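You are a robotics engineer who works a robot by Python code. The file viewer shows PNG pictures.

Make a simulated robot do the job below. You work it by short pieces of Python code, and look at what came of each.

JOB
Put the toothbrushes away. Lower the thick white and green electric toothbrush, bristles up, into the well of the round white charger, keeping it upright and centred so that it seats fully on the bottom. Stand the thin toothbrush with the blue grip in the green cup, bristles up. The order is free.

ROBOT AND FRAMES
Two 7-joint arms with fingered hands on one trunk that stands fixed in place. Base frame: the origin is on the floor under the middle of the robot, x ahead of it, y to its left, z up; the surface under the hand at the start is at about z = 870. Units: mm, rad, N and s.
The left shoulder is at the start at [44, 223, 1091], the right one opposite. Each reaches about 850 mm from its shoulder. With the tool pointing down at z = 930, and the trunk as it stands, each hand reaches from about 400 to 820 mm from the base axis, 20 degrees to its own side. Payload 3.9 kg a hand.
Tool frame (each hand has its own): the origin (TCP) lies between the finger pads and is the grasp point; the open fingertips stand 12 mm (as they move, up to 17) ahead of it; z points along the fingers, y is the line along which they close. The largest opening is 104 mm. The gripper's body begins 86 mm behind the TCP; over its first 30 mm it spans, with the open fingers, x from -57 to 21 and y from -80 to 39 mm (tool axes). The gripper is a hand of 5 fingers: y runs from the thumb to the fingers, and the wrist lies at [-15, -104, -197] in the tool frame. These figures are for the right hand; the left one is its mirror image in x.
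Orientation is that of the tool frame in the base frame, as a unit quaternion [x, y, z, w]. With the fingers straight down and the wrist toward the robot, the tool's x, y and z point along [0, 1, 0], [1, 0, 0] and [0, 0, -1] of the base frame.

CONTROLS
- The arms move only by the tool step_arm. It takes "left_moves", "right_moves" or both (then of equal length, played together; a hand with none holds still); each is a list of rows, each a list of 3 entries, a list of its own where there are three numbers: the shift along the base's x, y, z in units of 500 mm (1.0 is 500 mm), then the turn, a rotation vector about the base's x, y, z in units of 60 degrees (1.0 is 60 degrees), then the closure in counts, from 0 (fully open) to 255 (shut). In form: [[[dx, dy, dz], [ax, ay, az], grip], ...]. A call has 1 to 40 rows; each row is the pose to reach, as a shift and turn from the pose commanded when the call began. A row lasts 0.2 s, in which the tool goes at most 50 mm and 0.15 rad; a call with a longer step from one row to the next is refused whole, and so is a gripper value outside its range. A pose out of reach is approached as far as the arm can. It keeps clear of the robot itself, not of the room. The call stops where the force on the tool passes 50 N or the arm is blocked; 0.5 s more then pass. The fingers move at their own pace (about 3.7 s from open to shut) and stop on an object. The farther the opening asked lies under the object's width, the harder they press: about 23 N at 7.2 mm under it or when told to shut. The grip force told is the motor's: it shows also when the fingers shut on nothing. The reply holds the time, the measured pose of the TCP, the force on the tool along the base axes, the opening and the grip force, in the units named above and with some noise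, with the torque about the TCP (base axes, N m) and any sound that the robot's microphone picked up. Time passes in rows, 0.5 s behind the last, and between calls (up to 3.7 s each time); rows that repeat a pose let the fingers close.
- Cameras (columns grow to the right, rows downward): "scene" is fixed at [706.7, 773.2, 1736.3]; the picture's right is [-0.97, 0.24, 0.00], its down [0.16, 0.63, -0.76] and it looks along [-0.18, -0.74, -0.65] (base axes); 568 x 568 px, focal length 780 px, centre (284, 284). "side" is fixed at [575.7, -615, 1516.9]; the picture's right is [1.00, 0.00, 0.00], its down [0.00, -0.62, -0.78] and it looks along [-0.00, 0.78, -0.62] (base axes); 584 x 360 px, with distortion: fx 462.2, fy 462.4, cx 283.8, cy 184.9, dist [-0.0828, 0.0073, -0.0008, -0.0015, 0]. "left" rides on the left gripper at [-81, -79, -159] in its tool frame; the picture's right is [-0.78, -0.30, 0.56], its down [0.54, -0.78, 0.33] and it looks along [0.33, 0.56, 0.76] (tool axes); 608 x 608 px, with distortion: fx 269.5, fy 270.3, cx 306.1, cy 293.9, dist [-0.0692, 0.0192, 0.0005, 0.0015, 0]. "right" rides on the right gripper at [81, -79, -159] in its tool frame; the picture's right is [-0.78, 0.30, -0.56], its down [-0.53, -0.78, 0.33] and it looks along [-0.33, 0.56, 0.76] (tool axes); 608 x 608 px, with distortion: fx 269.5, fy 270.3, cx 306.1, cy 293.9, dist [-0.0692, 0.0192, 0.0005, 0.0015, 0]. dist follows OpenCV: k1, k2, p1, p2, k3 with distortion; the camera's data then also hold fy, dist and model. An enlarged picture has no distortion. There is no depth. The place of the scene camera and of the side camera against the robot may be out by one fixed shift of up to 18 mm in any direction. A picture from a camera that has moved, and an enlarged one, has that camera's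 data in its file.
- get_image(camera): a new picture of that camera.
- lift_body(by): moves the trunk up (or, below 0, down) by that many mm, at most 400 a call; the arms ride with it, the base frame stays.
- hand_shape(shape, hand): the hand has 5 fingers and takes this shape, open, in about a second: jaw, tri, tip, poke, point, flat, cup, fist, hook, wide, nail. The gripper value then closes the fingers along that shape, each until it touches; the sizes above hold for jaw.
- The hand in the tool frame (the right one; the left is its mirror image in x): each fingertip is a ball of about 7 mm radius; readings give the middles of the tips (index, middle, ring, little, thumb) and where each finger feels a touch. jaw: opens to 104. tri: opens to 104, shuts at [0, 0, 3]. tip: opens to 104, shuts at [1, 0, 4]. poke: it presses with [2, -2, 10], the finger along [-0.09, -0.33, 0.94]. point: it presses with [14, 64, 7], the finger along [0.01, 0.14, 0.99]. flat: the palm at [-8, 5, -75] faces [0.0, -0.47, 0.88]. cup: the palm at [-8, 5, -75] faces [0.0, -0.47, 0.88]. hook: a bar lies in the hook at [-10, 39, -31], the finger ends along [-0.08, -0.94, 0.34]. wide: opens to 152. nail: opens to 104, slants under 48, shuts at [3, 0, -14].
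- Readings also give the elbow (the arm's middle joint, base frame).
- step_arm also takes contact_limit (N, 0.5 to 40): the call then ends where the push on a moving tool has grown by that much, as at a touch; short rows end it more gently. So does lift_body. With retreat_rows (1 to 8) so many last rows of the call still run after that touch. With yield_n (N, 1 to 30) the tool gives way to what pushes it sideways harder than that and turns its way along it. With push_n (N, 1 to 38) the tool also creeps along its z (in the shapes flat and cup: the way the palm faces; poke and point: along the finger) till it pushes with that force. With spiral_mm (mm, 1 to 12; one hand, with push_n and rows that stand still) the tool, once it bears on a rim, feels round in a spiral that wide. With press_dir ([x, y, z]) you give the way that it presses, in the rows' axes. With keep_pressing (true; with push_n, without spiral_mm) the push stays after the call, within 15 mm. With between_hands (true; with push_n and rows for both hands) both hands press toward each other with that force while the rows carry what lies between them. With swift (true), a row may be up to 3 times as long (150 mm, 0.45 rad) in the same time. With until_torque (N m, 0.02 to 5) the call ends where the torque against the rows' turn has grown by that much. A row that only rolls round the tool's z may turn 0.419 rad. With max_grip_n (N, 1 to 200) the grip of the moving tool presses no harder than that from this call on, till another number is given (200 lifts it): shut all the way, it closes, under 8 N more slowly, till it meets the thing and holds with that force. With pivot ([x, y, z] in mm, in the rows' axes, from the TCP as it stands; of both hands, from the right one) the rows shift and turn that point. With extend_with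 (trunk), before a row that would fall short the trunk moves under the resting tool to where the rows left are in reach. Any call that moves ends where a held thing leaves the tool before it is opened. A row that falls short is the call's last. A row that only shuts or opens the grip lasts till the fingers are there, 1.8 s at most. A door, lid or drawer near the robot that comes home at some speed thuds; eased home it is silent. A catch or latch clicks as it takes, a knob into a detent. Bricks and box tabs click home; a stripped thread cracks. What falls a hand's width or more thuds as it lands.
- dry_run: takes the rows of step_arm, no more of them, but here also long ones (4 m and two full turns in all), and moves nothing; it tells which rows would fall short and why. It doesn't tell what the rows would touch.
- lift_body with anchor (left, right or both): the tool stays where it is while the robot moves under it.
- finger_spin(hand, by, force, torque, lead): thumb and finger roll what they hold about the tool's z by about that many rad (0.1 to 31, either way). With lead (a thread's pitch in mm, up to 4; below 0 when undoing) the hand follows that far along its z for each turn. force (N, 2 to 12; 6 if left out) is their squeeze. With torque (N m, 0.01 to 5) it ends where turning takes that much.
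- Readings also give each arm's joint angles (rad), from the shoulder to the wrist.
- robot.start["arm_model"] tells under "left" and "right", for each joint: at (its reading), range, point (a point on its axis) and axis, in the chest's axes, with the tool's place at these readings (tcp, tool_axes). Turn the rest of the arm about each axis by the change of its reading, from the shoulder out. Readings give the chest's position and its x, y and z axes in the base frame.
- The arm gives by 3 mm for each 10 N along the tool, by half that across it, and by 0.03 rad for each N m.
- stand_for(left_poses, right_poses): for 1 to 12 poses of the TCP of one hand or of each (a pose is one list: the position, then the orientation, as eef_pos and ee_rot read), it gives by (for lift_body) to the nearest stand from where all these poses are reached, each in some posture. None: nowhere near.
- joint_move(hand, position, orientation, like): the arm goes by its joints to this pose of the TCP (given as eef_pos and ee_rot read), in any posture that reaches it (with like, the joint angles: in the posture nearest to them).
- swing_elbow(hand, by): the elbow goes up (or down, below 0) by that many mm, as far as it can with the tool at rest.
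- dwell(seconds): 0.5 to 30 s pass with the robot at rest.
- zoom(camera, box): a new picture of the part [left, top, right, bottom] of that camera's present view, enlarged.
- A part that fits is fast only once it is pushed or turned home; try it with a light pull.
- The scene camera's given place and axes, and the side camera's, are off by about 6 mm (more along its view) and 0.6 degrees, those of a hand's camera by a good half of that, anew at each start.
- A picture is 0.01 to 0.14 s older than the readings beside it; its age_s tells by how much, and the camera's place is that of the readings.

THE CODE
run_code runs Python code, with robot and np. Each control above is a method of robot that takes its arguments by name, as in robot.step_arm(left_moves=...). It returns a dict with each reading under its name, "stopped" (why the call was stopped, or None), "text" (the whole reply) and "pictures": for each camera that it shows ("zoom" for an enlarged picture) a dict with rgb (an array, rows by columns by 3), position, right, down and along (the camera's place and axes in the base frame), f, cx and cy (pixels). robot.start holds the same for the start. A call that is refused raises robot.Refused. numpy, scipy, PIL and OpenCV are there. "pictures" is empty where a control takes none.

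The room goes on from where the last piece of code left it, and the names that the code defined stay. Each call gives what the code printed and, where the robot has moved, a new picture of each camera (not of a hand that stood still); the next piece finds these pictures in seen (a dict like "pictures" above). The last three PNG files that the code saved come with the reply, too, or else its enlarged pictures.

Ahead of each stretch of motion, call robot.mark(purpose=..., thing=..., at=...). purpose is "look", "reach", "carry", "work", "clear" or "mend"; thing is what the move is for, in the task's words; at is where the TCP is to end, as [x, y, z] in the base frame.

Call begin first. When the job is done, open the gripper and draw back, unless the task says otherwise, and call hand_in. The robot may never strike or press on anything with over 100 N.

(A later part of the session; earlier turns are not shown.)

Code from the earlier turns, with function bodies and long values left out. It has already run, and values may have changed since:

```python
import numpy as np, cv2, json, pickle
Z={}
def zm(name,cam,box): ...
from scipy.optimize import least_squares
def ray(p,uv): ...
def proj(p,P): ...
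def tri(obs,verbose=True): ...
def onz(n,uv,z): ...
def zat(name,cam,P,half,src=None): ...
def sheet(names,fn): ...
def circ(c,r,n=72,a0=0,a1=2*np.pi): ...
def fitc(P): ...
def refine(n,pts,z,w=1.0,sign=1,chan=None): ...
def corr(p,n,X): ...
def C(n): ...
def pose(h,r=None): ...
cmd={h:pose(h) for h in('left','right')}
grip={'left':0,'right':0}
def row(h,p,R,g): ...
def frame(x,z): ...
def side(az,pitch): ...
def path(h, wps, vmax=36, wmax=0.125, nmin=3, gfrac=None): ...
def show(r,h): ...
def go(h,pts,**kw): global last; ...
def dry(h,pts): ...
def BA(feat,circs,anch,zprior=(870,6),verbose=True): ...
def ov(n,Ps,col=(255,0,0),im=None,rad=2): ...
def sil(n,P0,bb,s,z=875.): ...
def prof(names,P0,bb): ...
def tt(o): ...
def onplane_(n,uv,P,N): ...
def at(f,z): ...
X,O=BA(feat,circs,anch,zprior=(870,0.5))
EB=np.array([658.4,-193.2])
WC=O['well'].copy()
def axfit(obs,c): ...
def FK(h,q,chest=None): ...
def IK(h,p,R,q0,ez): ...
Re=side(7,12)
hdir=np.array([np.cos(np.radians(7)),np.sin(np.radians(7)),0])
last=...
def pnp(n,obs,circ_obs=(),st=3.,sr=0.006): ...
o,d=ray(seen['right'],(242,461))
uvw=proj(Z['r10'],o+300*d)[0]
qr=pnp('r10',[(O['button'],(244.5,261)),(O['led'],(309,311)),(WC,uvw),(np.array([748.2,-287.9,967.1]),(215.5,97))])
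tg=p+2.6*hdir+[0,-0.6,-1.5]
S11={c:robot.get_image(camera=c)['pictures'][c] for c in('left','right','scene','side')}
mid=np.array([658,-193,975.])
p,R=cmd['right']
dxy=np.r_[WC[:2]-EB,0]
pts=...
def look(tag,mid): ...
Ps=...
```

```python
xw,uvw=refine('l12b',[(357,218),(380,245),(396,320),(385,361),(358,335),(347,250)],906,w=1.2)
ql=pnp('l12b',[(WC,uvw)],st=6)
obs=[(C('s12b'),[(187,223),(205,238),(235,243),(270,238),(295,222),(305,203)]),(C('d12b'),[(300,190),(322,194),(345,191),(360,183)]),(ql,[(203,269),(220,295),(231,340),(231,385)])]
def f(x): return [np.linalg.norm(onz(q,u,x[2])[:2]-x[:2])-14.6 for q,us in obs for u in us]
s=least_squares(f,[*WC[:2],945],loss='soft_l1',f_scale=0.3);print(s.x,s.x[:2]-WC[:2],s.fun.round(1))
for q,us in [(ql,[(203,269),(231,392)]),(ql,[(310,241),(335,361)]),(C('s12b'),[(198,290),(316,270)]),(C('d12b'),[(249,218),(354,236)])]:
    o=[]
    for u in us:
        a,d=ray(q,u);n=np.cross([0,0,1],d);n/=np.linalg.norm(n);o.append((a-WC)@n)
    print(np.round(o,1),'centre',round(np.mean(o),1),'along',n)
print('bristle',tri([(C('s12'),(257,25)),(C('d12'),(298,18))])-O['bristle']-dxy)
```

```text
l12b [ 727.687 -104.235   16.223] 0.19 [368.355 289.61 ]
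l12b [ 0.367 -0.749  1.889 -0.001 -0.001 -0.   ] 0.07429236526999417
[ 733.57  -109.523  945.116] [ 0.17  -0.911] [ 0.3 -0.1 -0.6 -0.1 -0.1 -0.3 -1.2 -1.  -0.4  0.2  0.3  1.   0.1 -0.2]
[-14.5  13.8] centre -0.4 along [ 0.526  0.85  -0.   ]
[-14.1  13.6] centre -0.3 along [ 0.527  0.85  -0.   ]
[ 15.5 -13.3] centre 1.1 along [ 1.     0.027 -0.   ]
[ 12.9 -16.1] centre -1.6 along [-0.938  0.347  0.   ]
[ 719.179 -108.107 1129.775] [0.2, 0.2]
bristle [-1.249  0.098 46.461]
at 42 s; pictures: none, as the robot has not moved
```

```python
p,R=cmd['right'];c=np.array([-1.0,1.0,0])
r=go('right',[(p+c+[0,0,-z],R,255) for z in (3,7,12,17,21,24,26,27.5,29,30.5,32,33)],contact_limit=3)
S13=look('13',np.array([733,-109,985.]))
dz=pose('right')[0][2]-954.1;print(dz)
Ps=list(circ(WC,17,12))+list(circ([*WC[:2],900+dz],14.6,12))+[O[k]+dxy+[0,0,dz] for k in('button','led','bristle')]
sheet([ov('s13',Ps,rad=1),ov('d13',Ps,rad=1)],'a.png');sheet([ov('s13b',Ps,rad=1),'l13b'],'b.png')
```

```text
t 44.9 stopped None
   right_eef_pos [733.1, -112.4, 966.0]
   right_ee_rot [0.775, 0.046, 0.629, -0.041]
   right_contact_force [0.1, 0.6, -0.7]
   right_wrist_torque [0.03, 0.04, -0.03]
   right_grip_width 24.1
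   right_grip_force 13.8
   right_shape tri
   right_fingertips [[9.3, 18.5, 4.4], [-8.5, 19.4, 3.0], [-24.8, -4.5, -66.3], [-37.0, -5.3, -70.3], [0.2, -18.2, 3.1]]
   right_touch [[8.7, 14.8, 3.4], [-8.9, 15.6, 2.4], None, None, [-0.8, -12.9, 2.5]]
   right_joint angles [1.784, 0.185, -2.049, 1.312, -2.756, 1.518, 0.291]
   right_elbow [367.9, -266.6, 1113.8]
   right joints allow a turn about the tool's z of [4.712, -0.698]
   chest [7.3, 1.3, 1096.0]
11.899999999999977
at 45 s; pictures: scene, right, side, a.png, b.png
```

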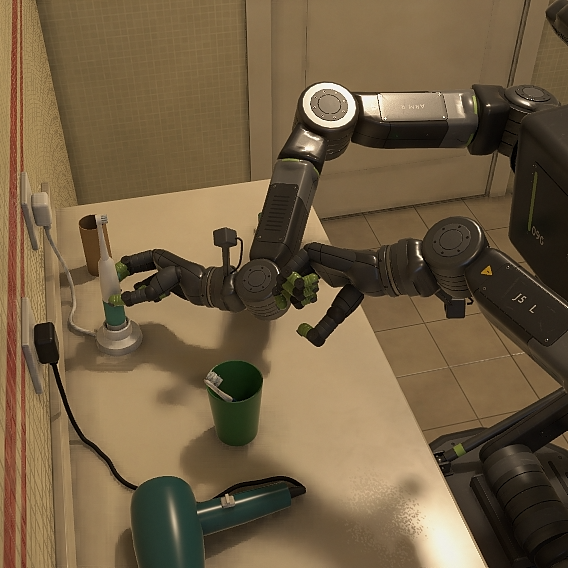

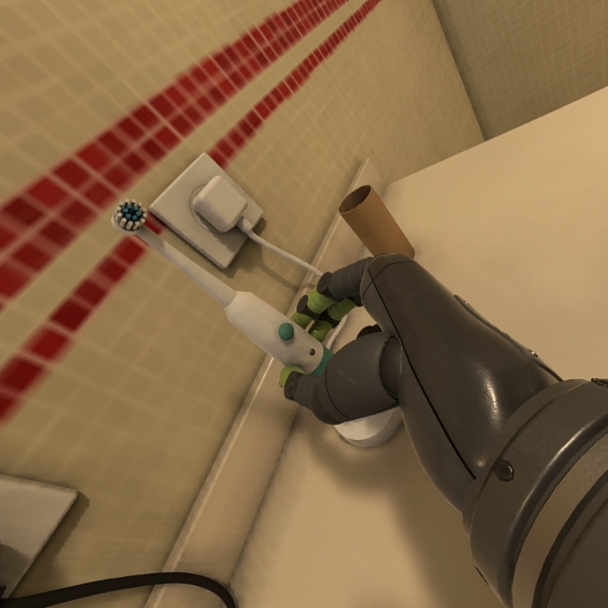

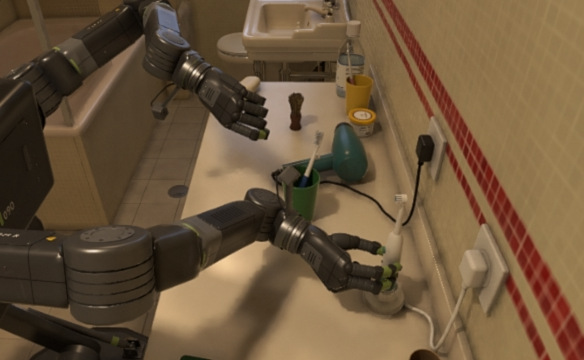

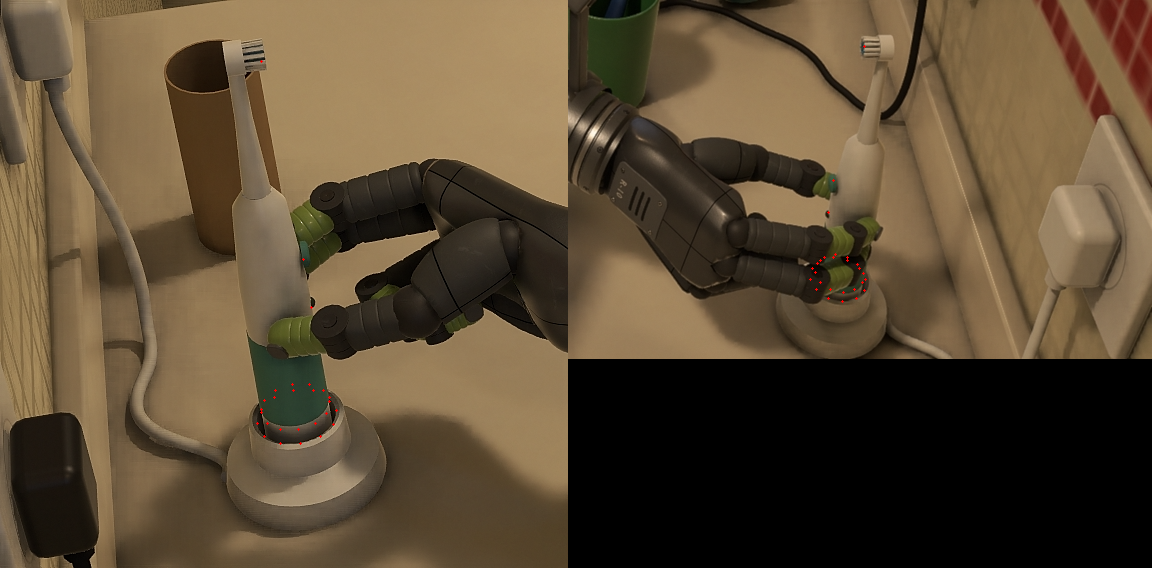

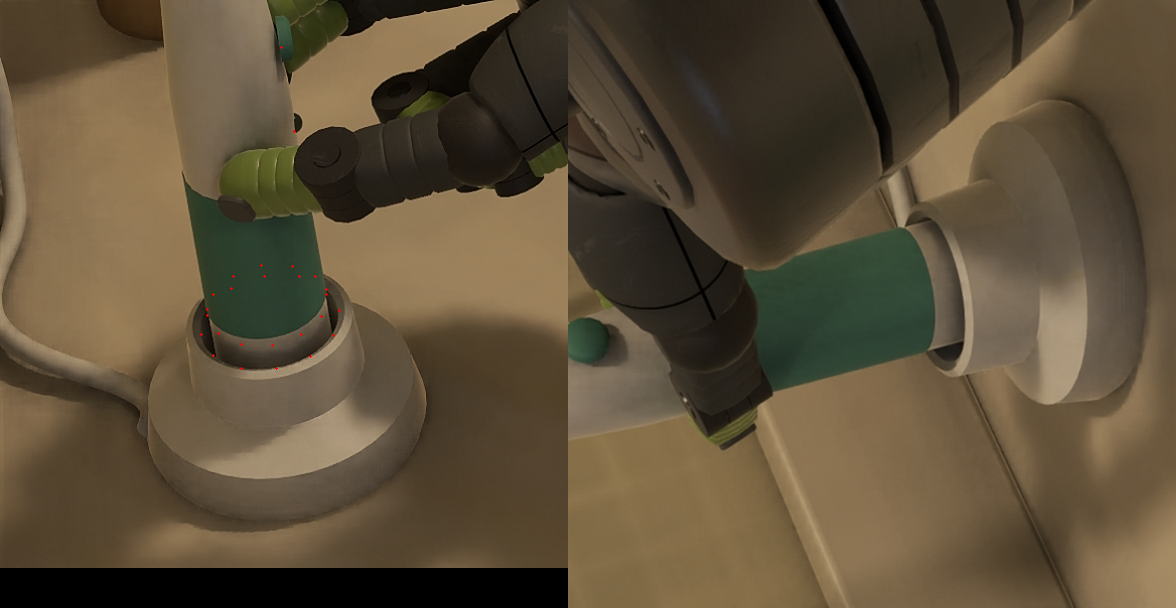

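```python
p,R=cmd['right'];c=np.array([-0.4,1.2,0])
r=go('right',[(p+c+[0,0,-z],R,255) for z in (1.5,3,4.5,6,7.5,9,10.5,12)],contact_limit=3)
S14=look('14',np.array([733,-109,985.]))
dz=pose('right')[0][2]-954.1;print(dz)
Ps=list(circ(WC,17,12))+list(circ([*WC[:2],900+dz],14.6,12))+[O[k]+dxy+[0,0,dz] for k in('button','led','bristle')]
sheet([ov('s14',Ps,rad=1),ov('d14',Ps,rad=1)],'a.png');sheet([ov('s14b',Ps,rad=1),'l14b'],'b.png')
```

```text
(cmd reset to measured)
t 46.0 stopped stopped in row 3 (right hand): the force on the tool changed by as much as was asked; the commanded pose now lies on the row's line, as far along as the tool got
   right_eef_pos [731.6, -110.0, 965.9]
   right_ee_rot [0.775, 0.046, 0.629, -0.041]
   right_contact_force [-0.6, -0.4, 0.6]
   right_wrist_torque [-0.06, -0.02, 0.02]
   right_grip_width 23.8
   right_grip_force 13.7
   right_shape tri
   right_fingertips [[9.3, 18.5, 4.4], [-7.5, 20.6, 2.9], [-24.8, -4.5, -66.3], [-37.0, -5.3, -70.3], [0.7, -17.3, 2.7]]
   right_touch [[9.1, 14.7, 3.8], [-7.5, 14.5, 2.6], None, None, [1.3, -12.9, 3.4]]
   right_joint angles [1.78, 0.182, -2.049, 1.309, -2.758, 1.52, 0.293]
   right_elbow [369.2, -264.6, 1111.4]
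   right joints allow a turn about the tool's z of [4.712, -0.698]
   stopped in row 3 (right hand) the force on the tool changed by as much as was asked; the commanded pose now lies on the row's line, as far along as the tool got
   chest [7.0, 1.5, 1096.0]
11.799999999999955
at 46 s; pictures: scene, side, a.png, b.png
```

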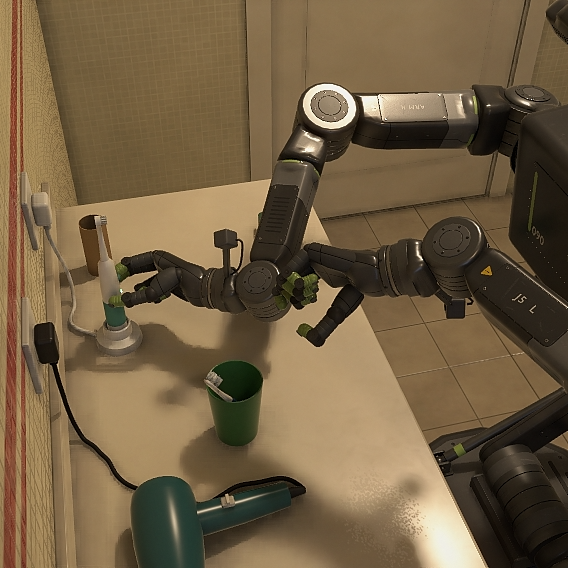

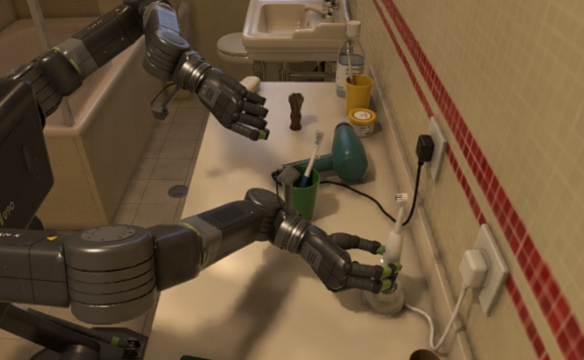

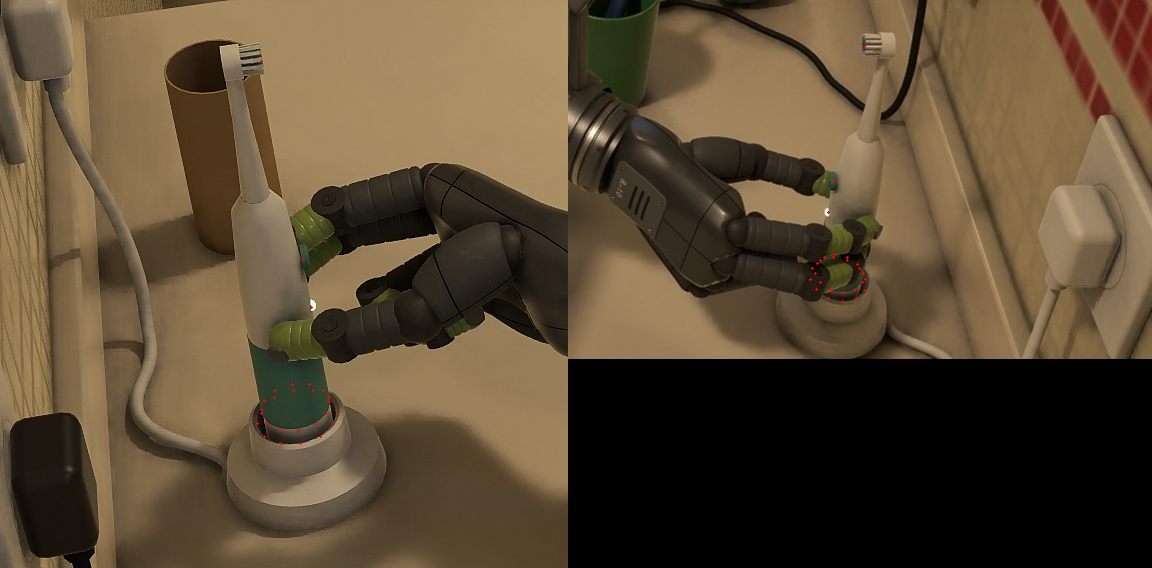

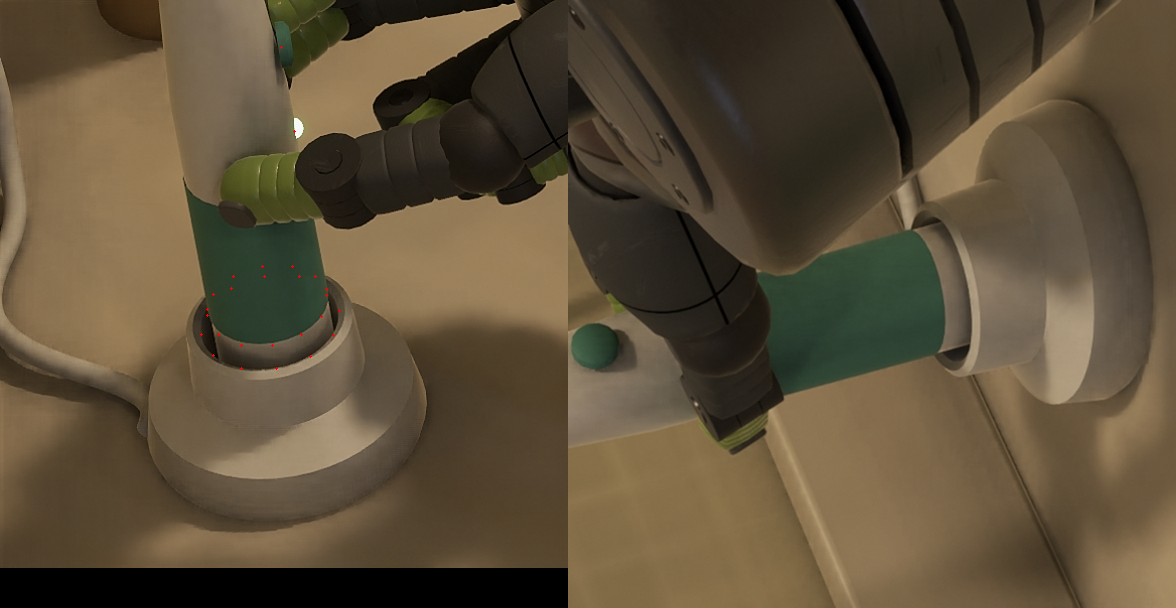

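```python
p,R=cmd['right'];endp=p-125*hdir+[0,-45,65]
robot.mark(purpose='clear',thing='white and green electric toothbrush',at=[float(v) for v in endp])
grip['right']=100
pts=[(p,R,100)]+path('right',[(p-48*hdir+[0,0,8],R,70),(endp,side(5,22),20)],vmax=24)
d=robot.dry_run(right_moves=[row('right',*w) for w in pts]);print(d['text'])
if 'every row is in reach' in d['text']: r=go('right',pts)
S15=look('15',np.array([733,-109,985.]))
zat('dcup','side',[610,105,980],55,S15);zat('lcup','left',[600,110,960],100,S15)
sheet(['s15','d15'],'a.png');sheet(['s15b','d15b'],'b.png');sheet(['lcup','dcup'],'c.png')
```

```text
every row is in reach
right fingertips at the last pose, as now bent (base frame): [[616.0, -188.0, 1038.0], [609.0, -190.0, 1023.0], [536.0, -171.0, 1033.0], [528.0, -172.0, 1023.0], [609.0, -152.0, 1031.0]]
t 50.2 stopped None
   right_eef_pos [607.6, -168.3, 1029.5]
   right_ee_rot [0.829, 0.038, 0.557, -0.024]
   right_contact_force [0.1, 0.0, 0.4]
   right_wrist_torque [0.02, -0.02, -0.02]
   right_grip_width 95.5
   right_grip_force 0.0
   right_shape tri
   right_fingertips [[8.6, 55.4, 4.0], [-9.0, 54.6, 4.3], [-25.3, -7.4, -56.3], [-37.1, -7.5, -61.6], [-0.6, -55.7, 2.4]]
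   right_joint angles [2.107, 0.44, -2.089, 1.929, -2.445, 1.749, 0.276]
   right_elbow [325.3, -348.2, 1211.4]
   right joints allow a turn about the tool's z of [4.538, -0.698]
   chest [4.6, 0.7, 1097.7]
at 50 s; pictures: scene, right, side, a.png, b.png, c.png
```

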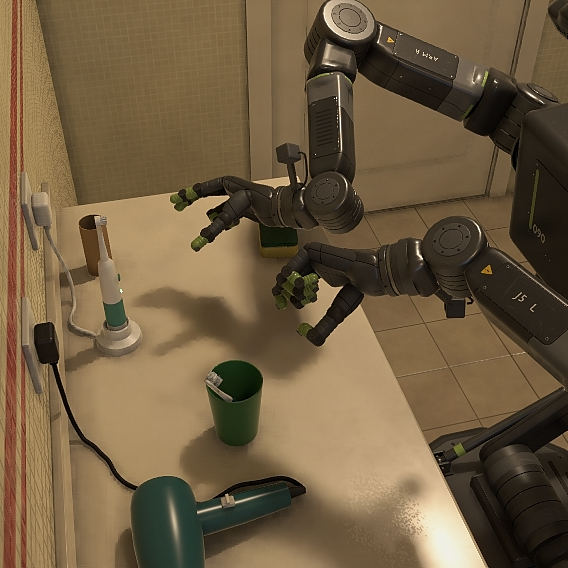

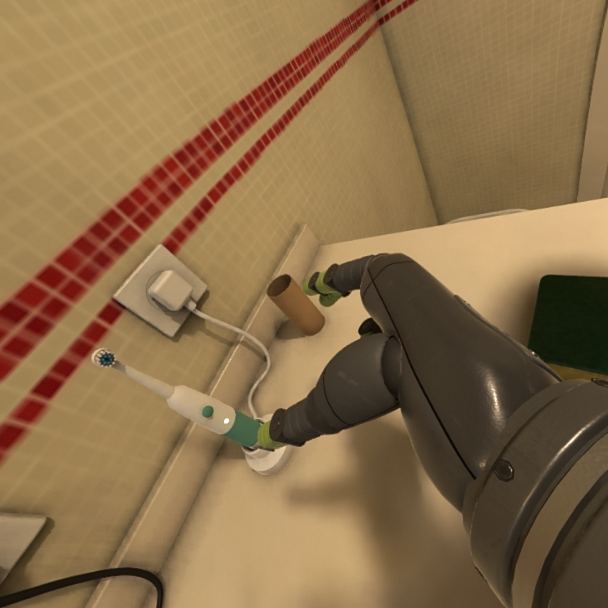

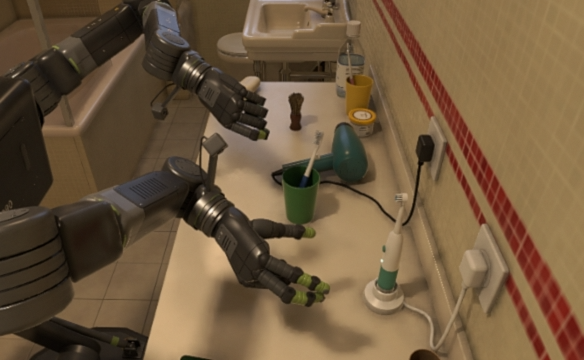

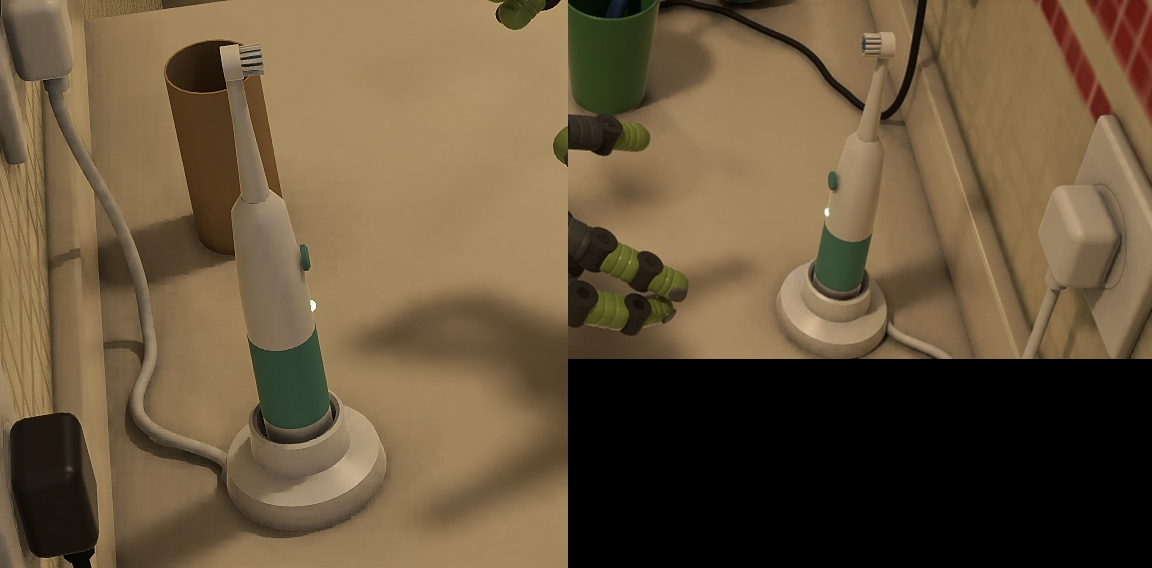

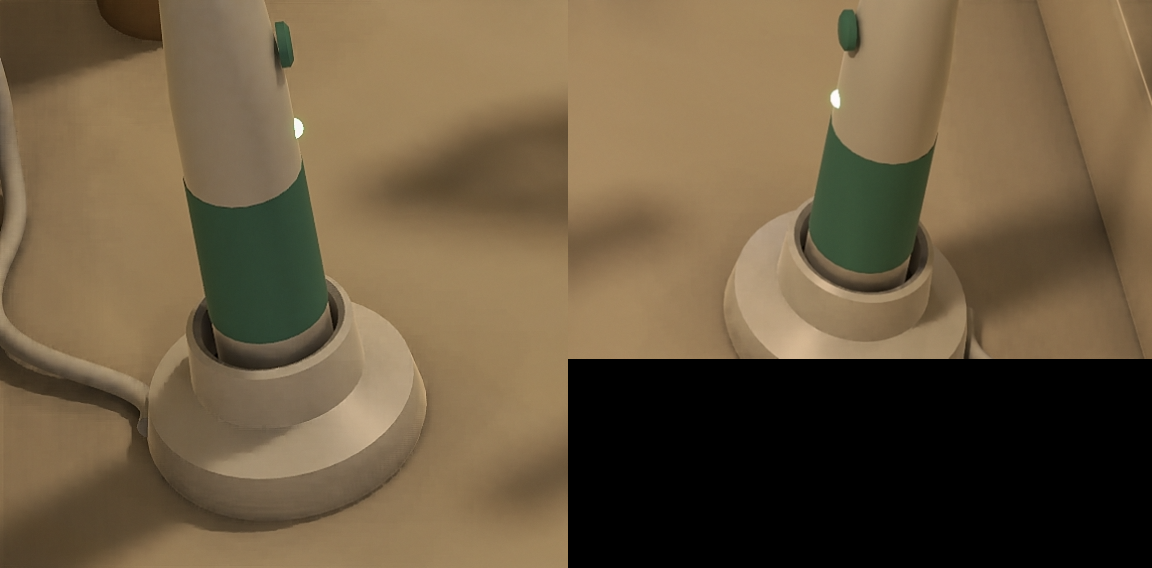

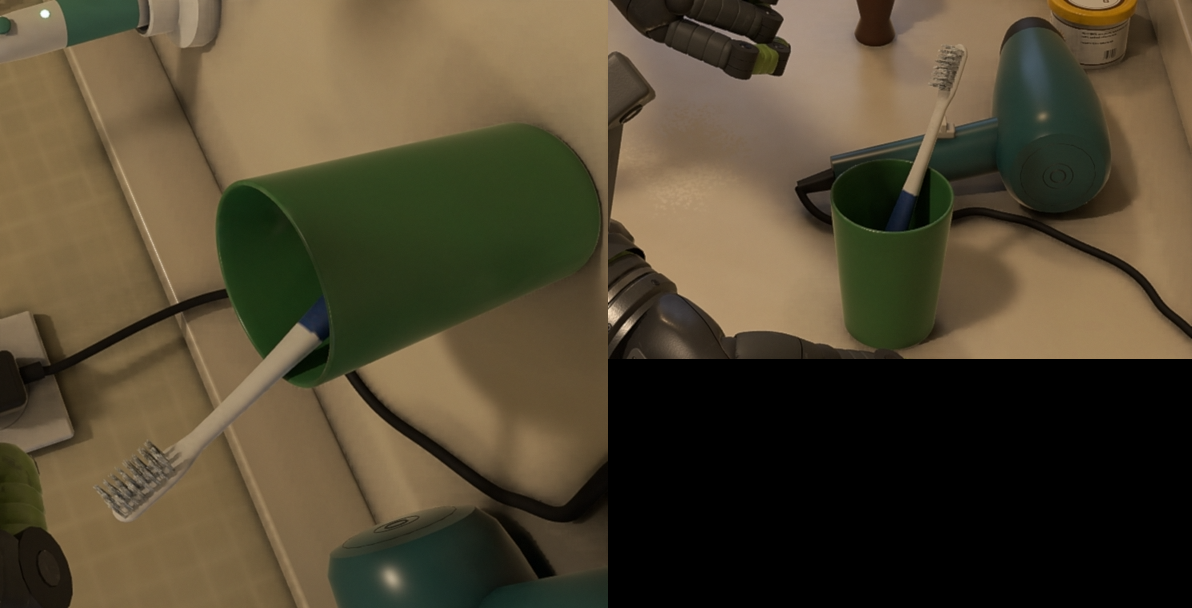

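```python
Pb=tri([(C('s15'),(261,60)),(C('d15'),(295,44))]);Pl=tri([(C('s15b'),(297,128)),(C('d15b'),(268,98))])
print('electric shift rel. well',Pb-O['bristle']-dxy,Pl-O['led']-dxy)
Z['s15f']=S15['scene']
qc=pnp('lcup',[(O['cuprim'][:3],(274,279)),(Pl,(45,14))],st=6)
Ht=tri([(qc,(117,519)),(C('dcup'),(354,46))]);Hb=tri([(qc,(309,331)),(C('dcup'),(302,193))])
u=(Ht-Hb)/np.linalg.norm(Ht-Hb);print('thin lean',np.degrees(np.arccos(u[2])),'end',Ht-192*u)
p,R=pose('left');print('left gap',min(np.linalg.norm(f-(Ht-s*u)) for f in p+R.apply(last['left_fingertips']) for s in range(0,100,10)))
```

```text
[ 720.258 -107.653 1095.885] [0.1, 0.1]
[ 718.443 -108.711  967.119] [0.1, 0.1]
electric shift rel. well [-0.171  0.552 12.571] [-0.661 -0.286 12.402]
lcup [-4.779  4.9    5.749  0.001 -0.    -0.004] 1.486757619813903
[ 634.992  160.044 1040.743] [2.1, 2.1]
[606.237 122.25  958.904] [1.6, 1.6]
thin lean 30.12561604312875 end [576.643  83.354 874.677]
left gap 126.4631480135144
at 50 s; pictures: none, as the robot has not moved
```

Request:
hand_in()

```text
Handed in.
```

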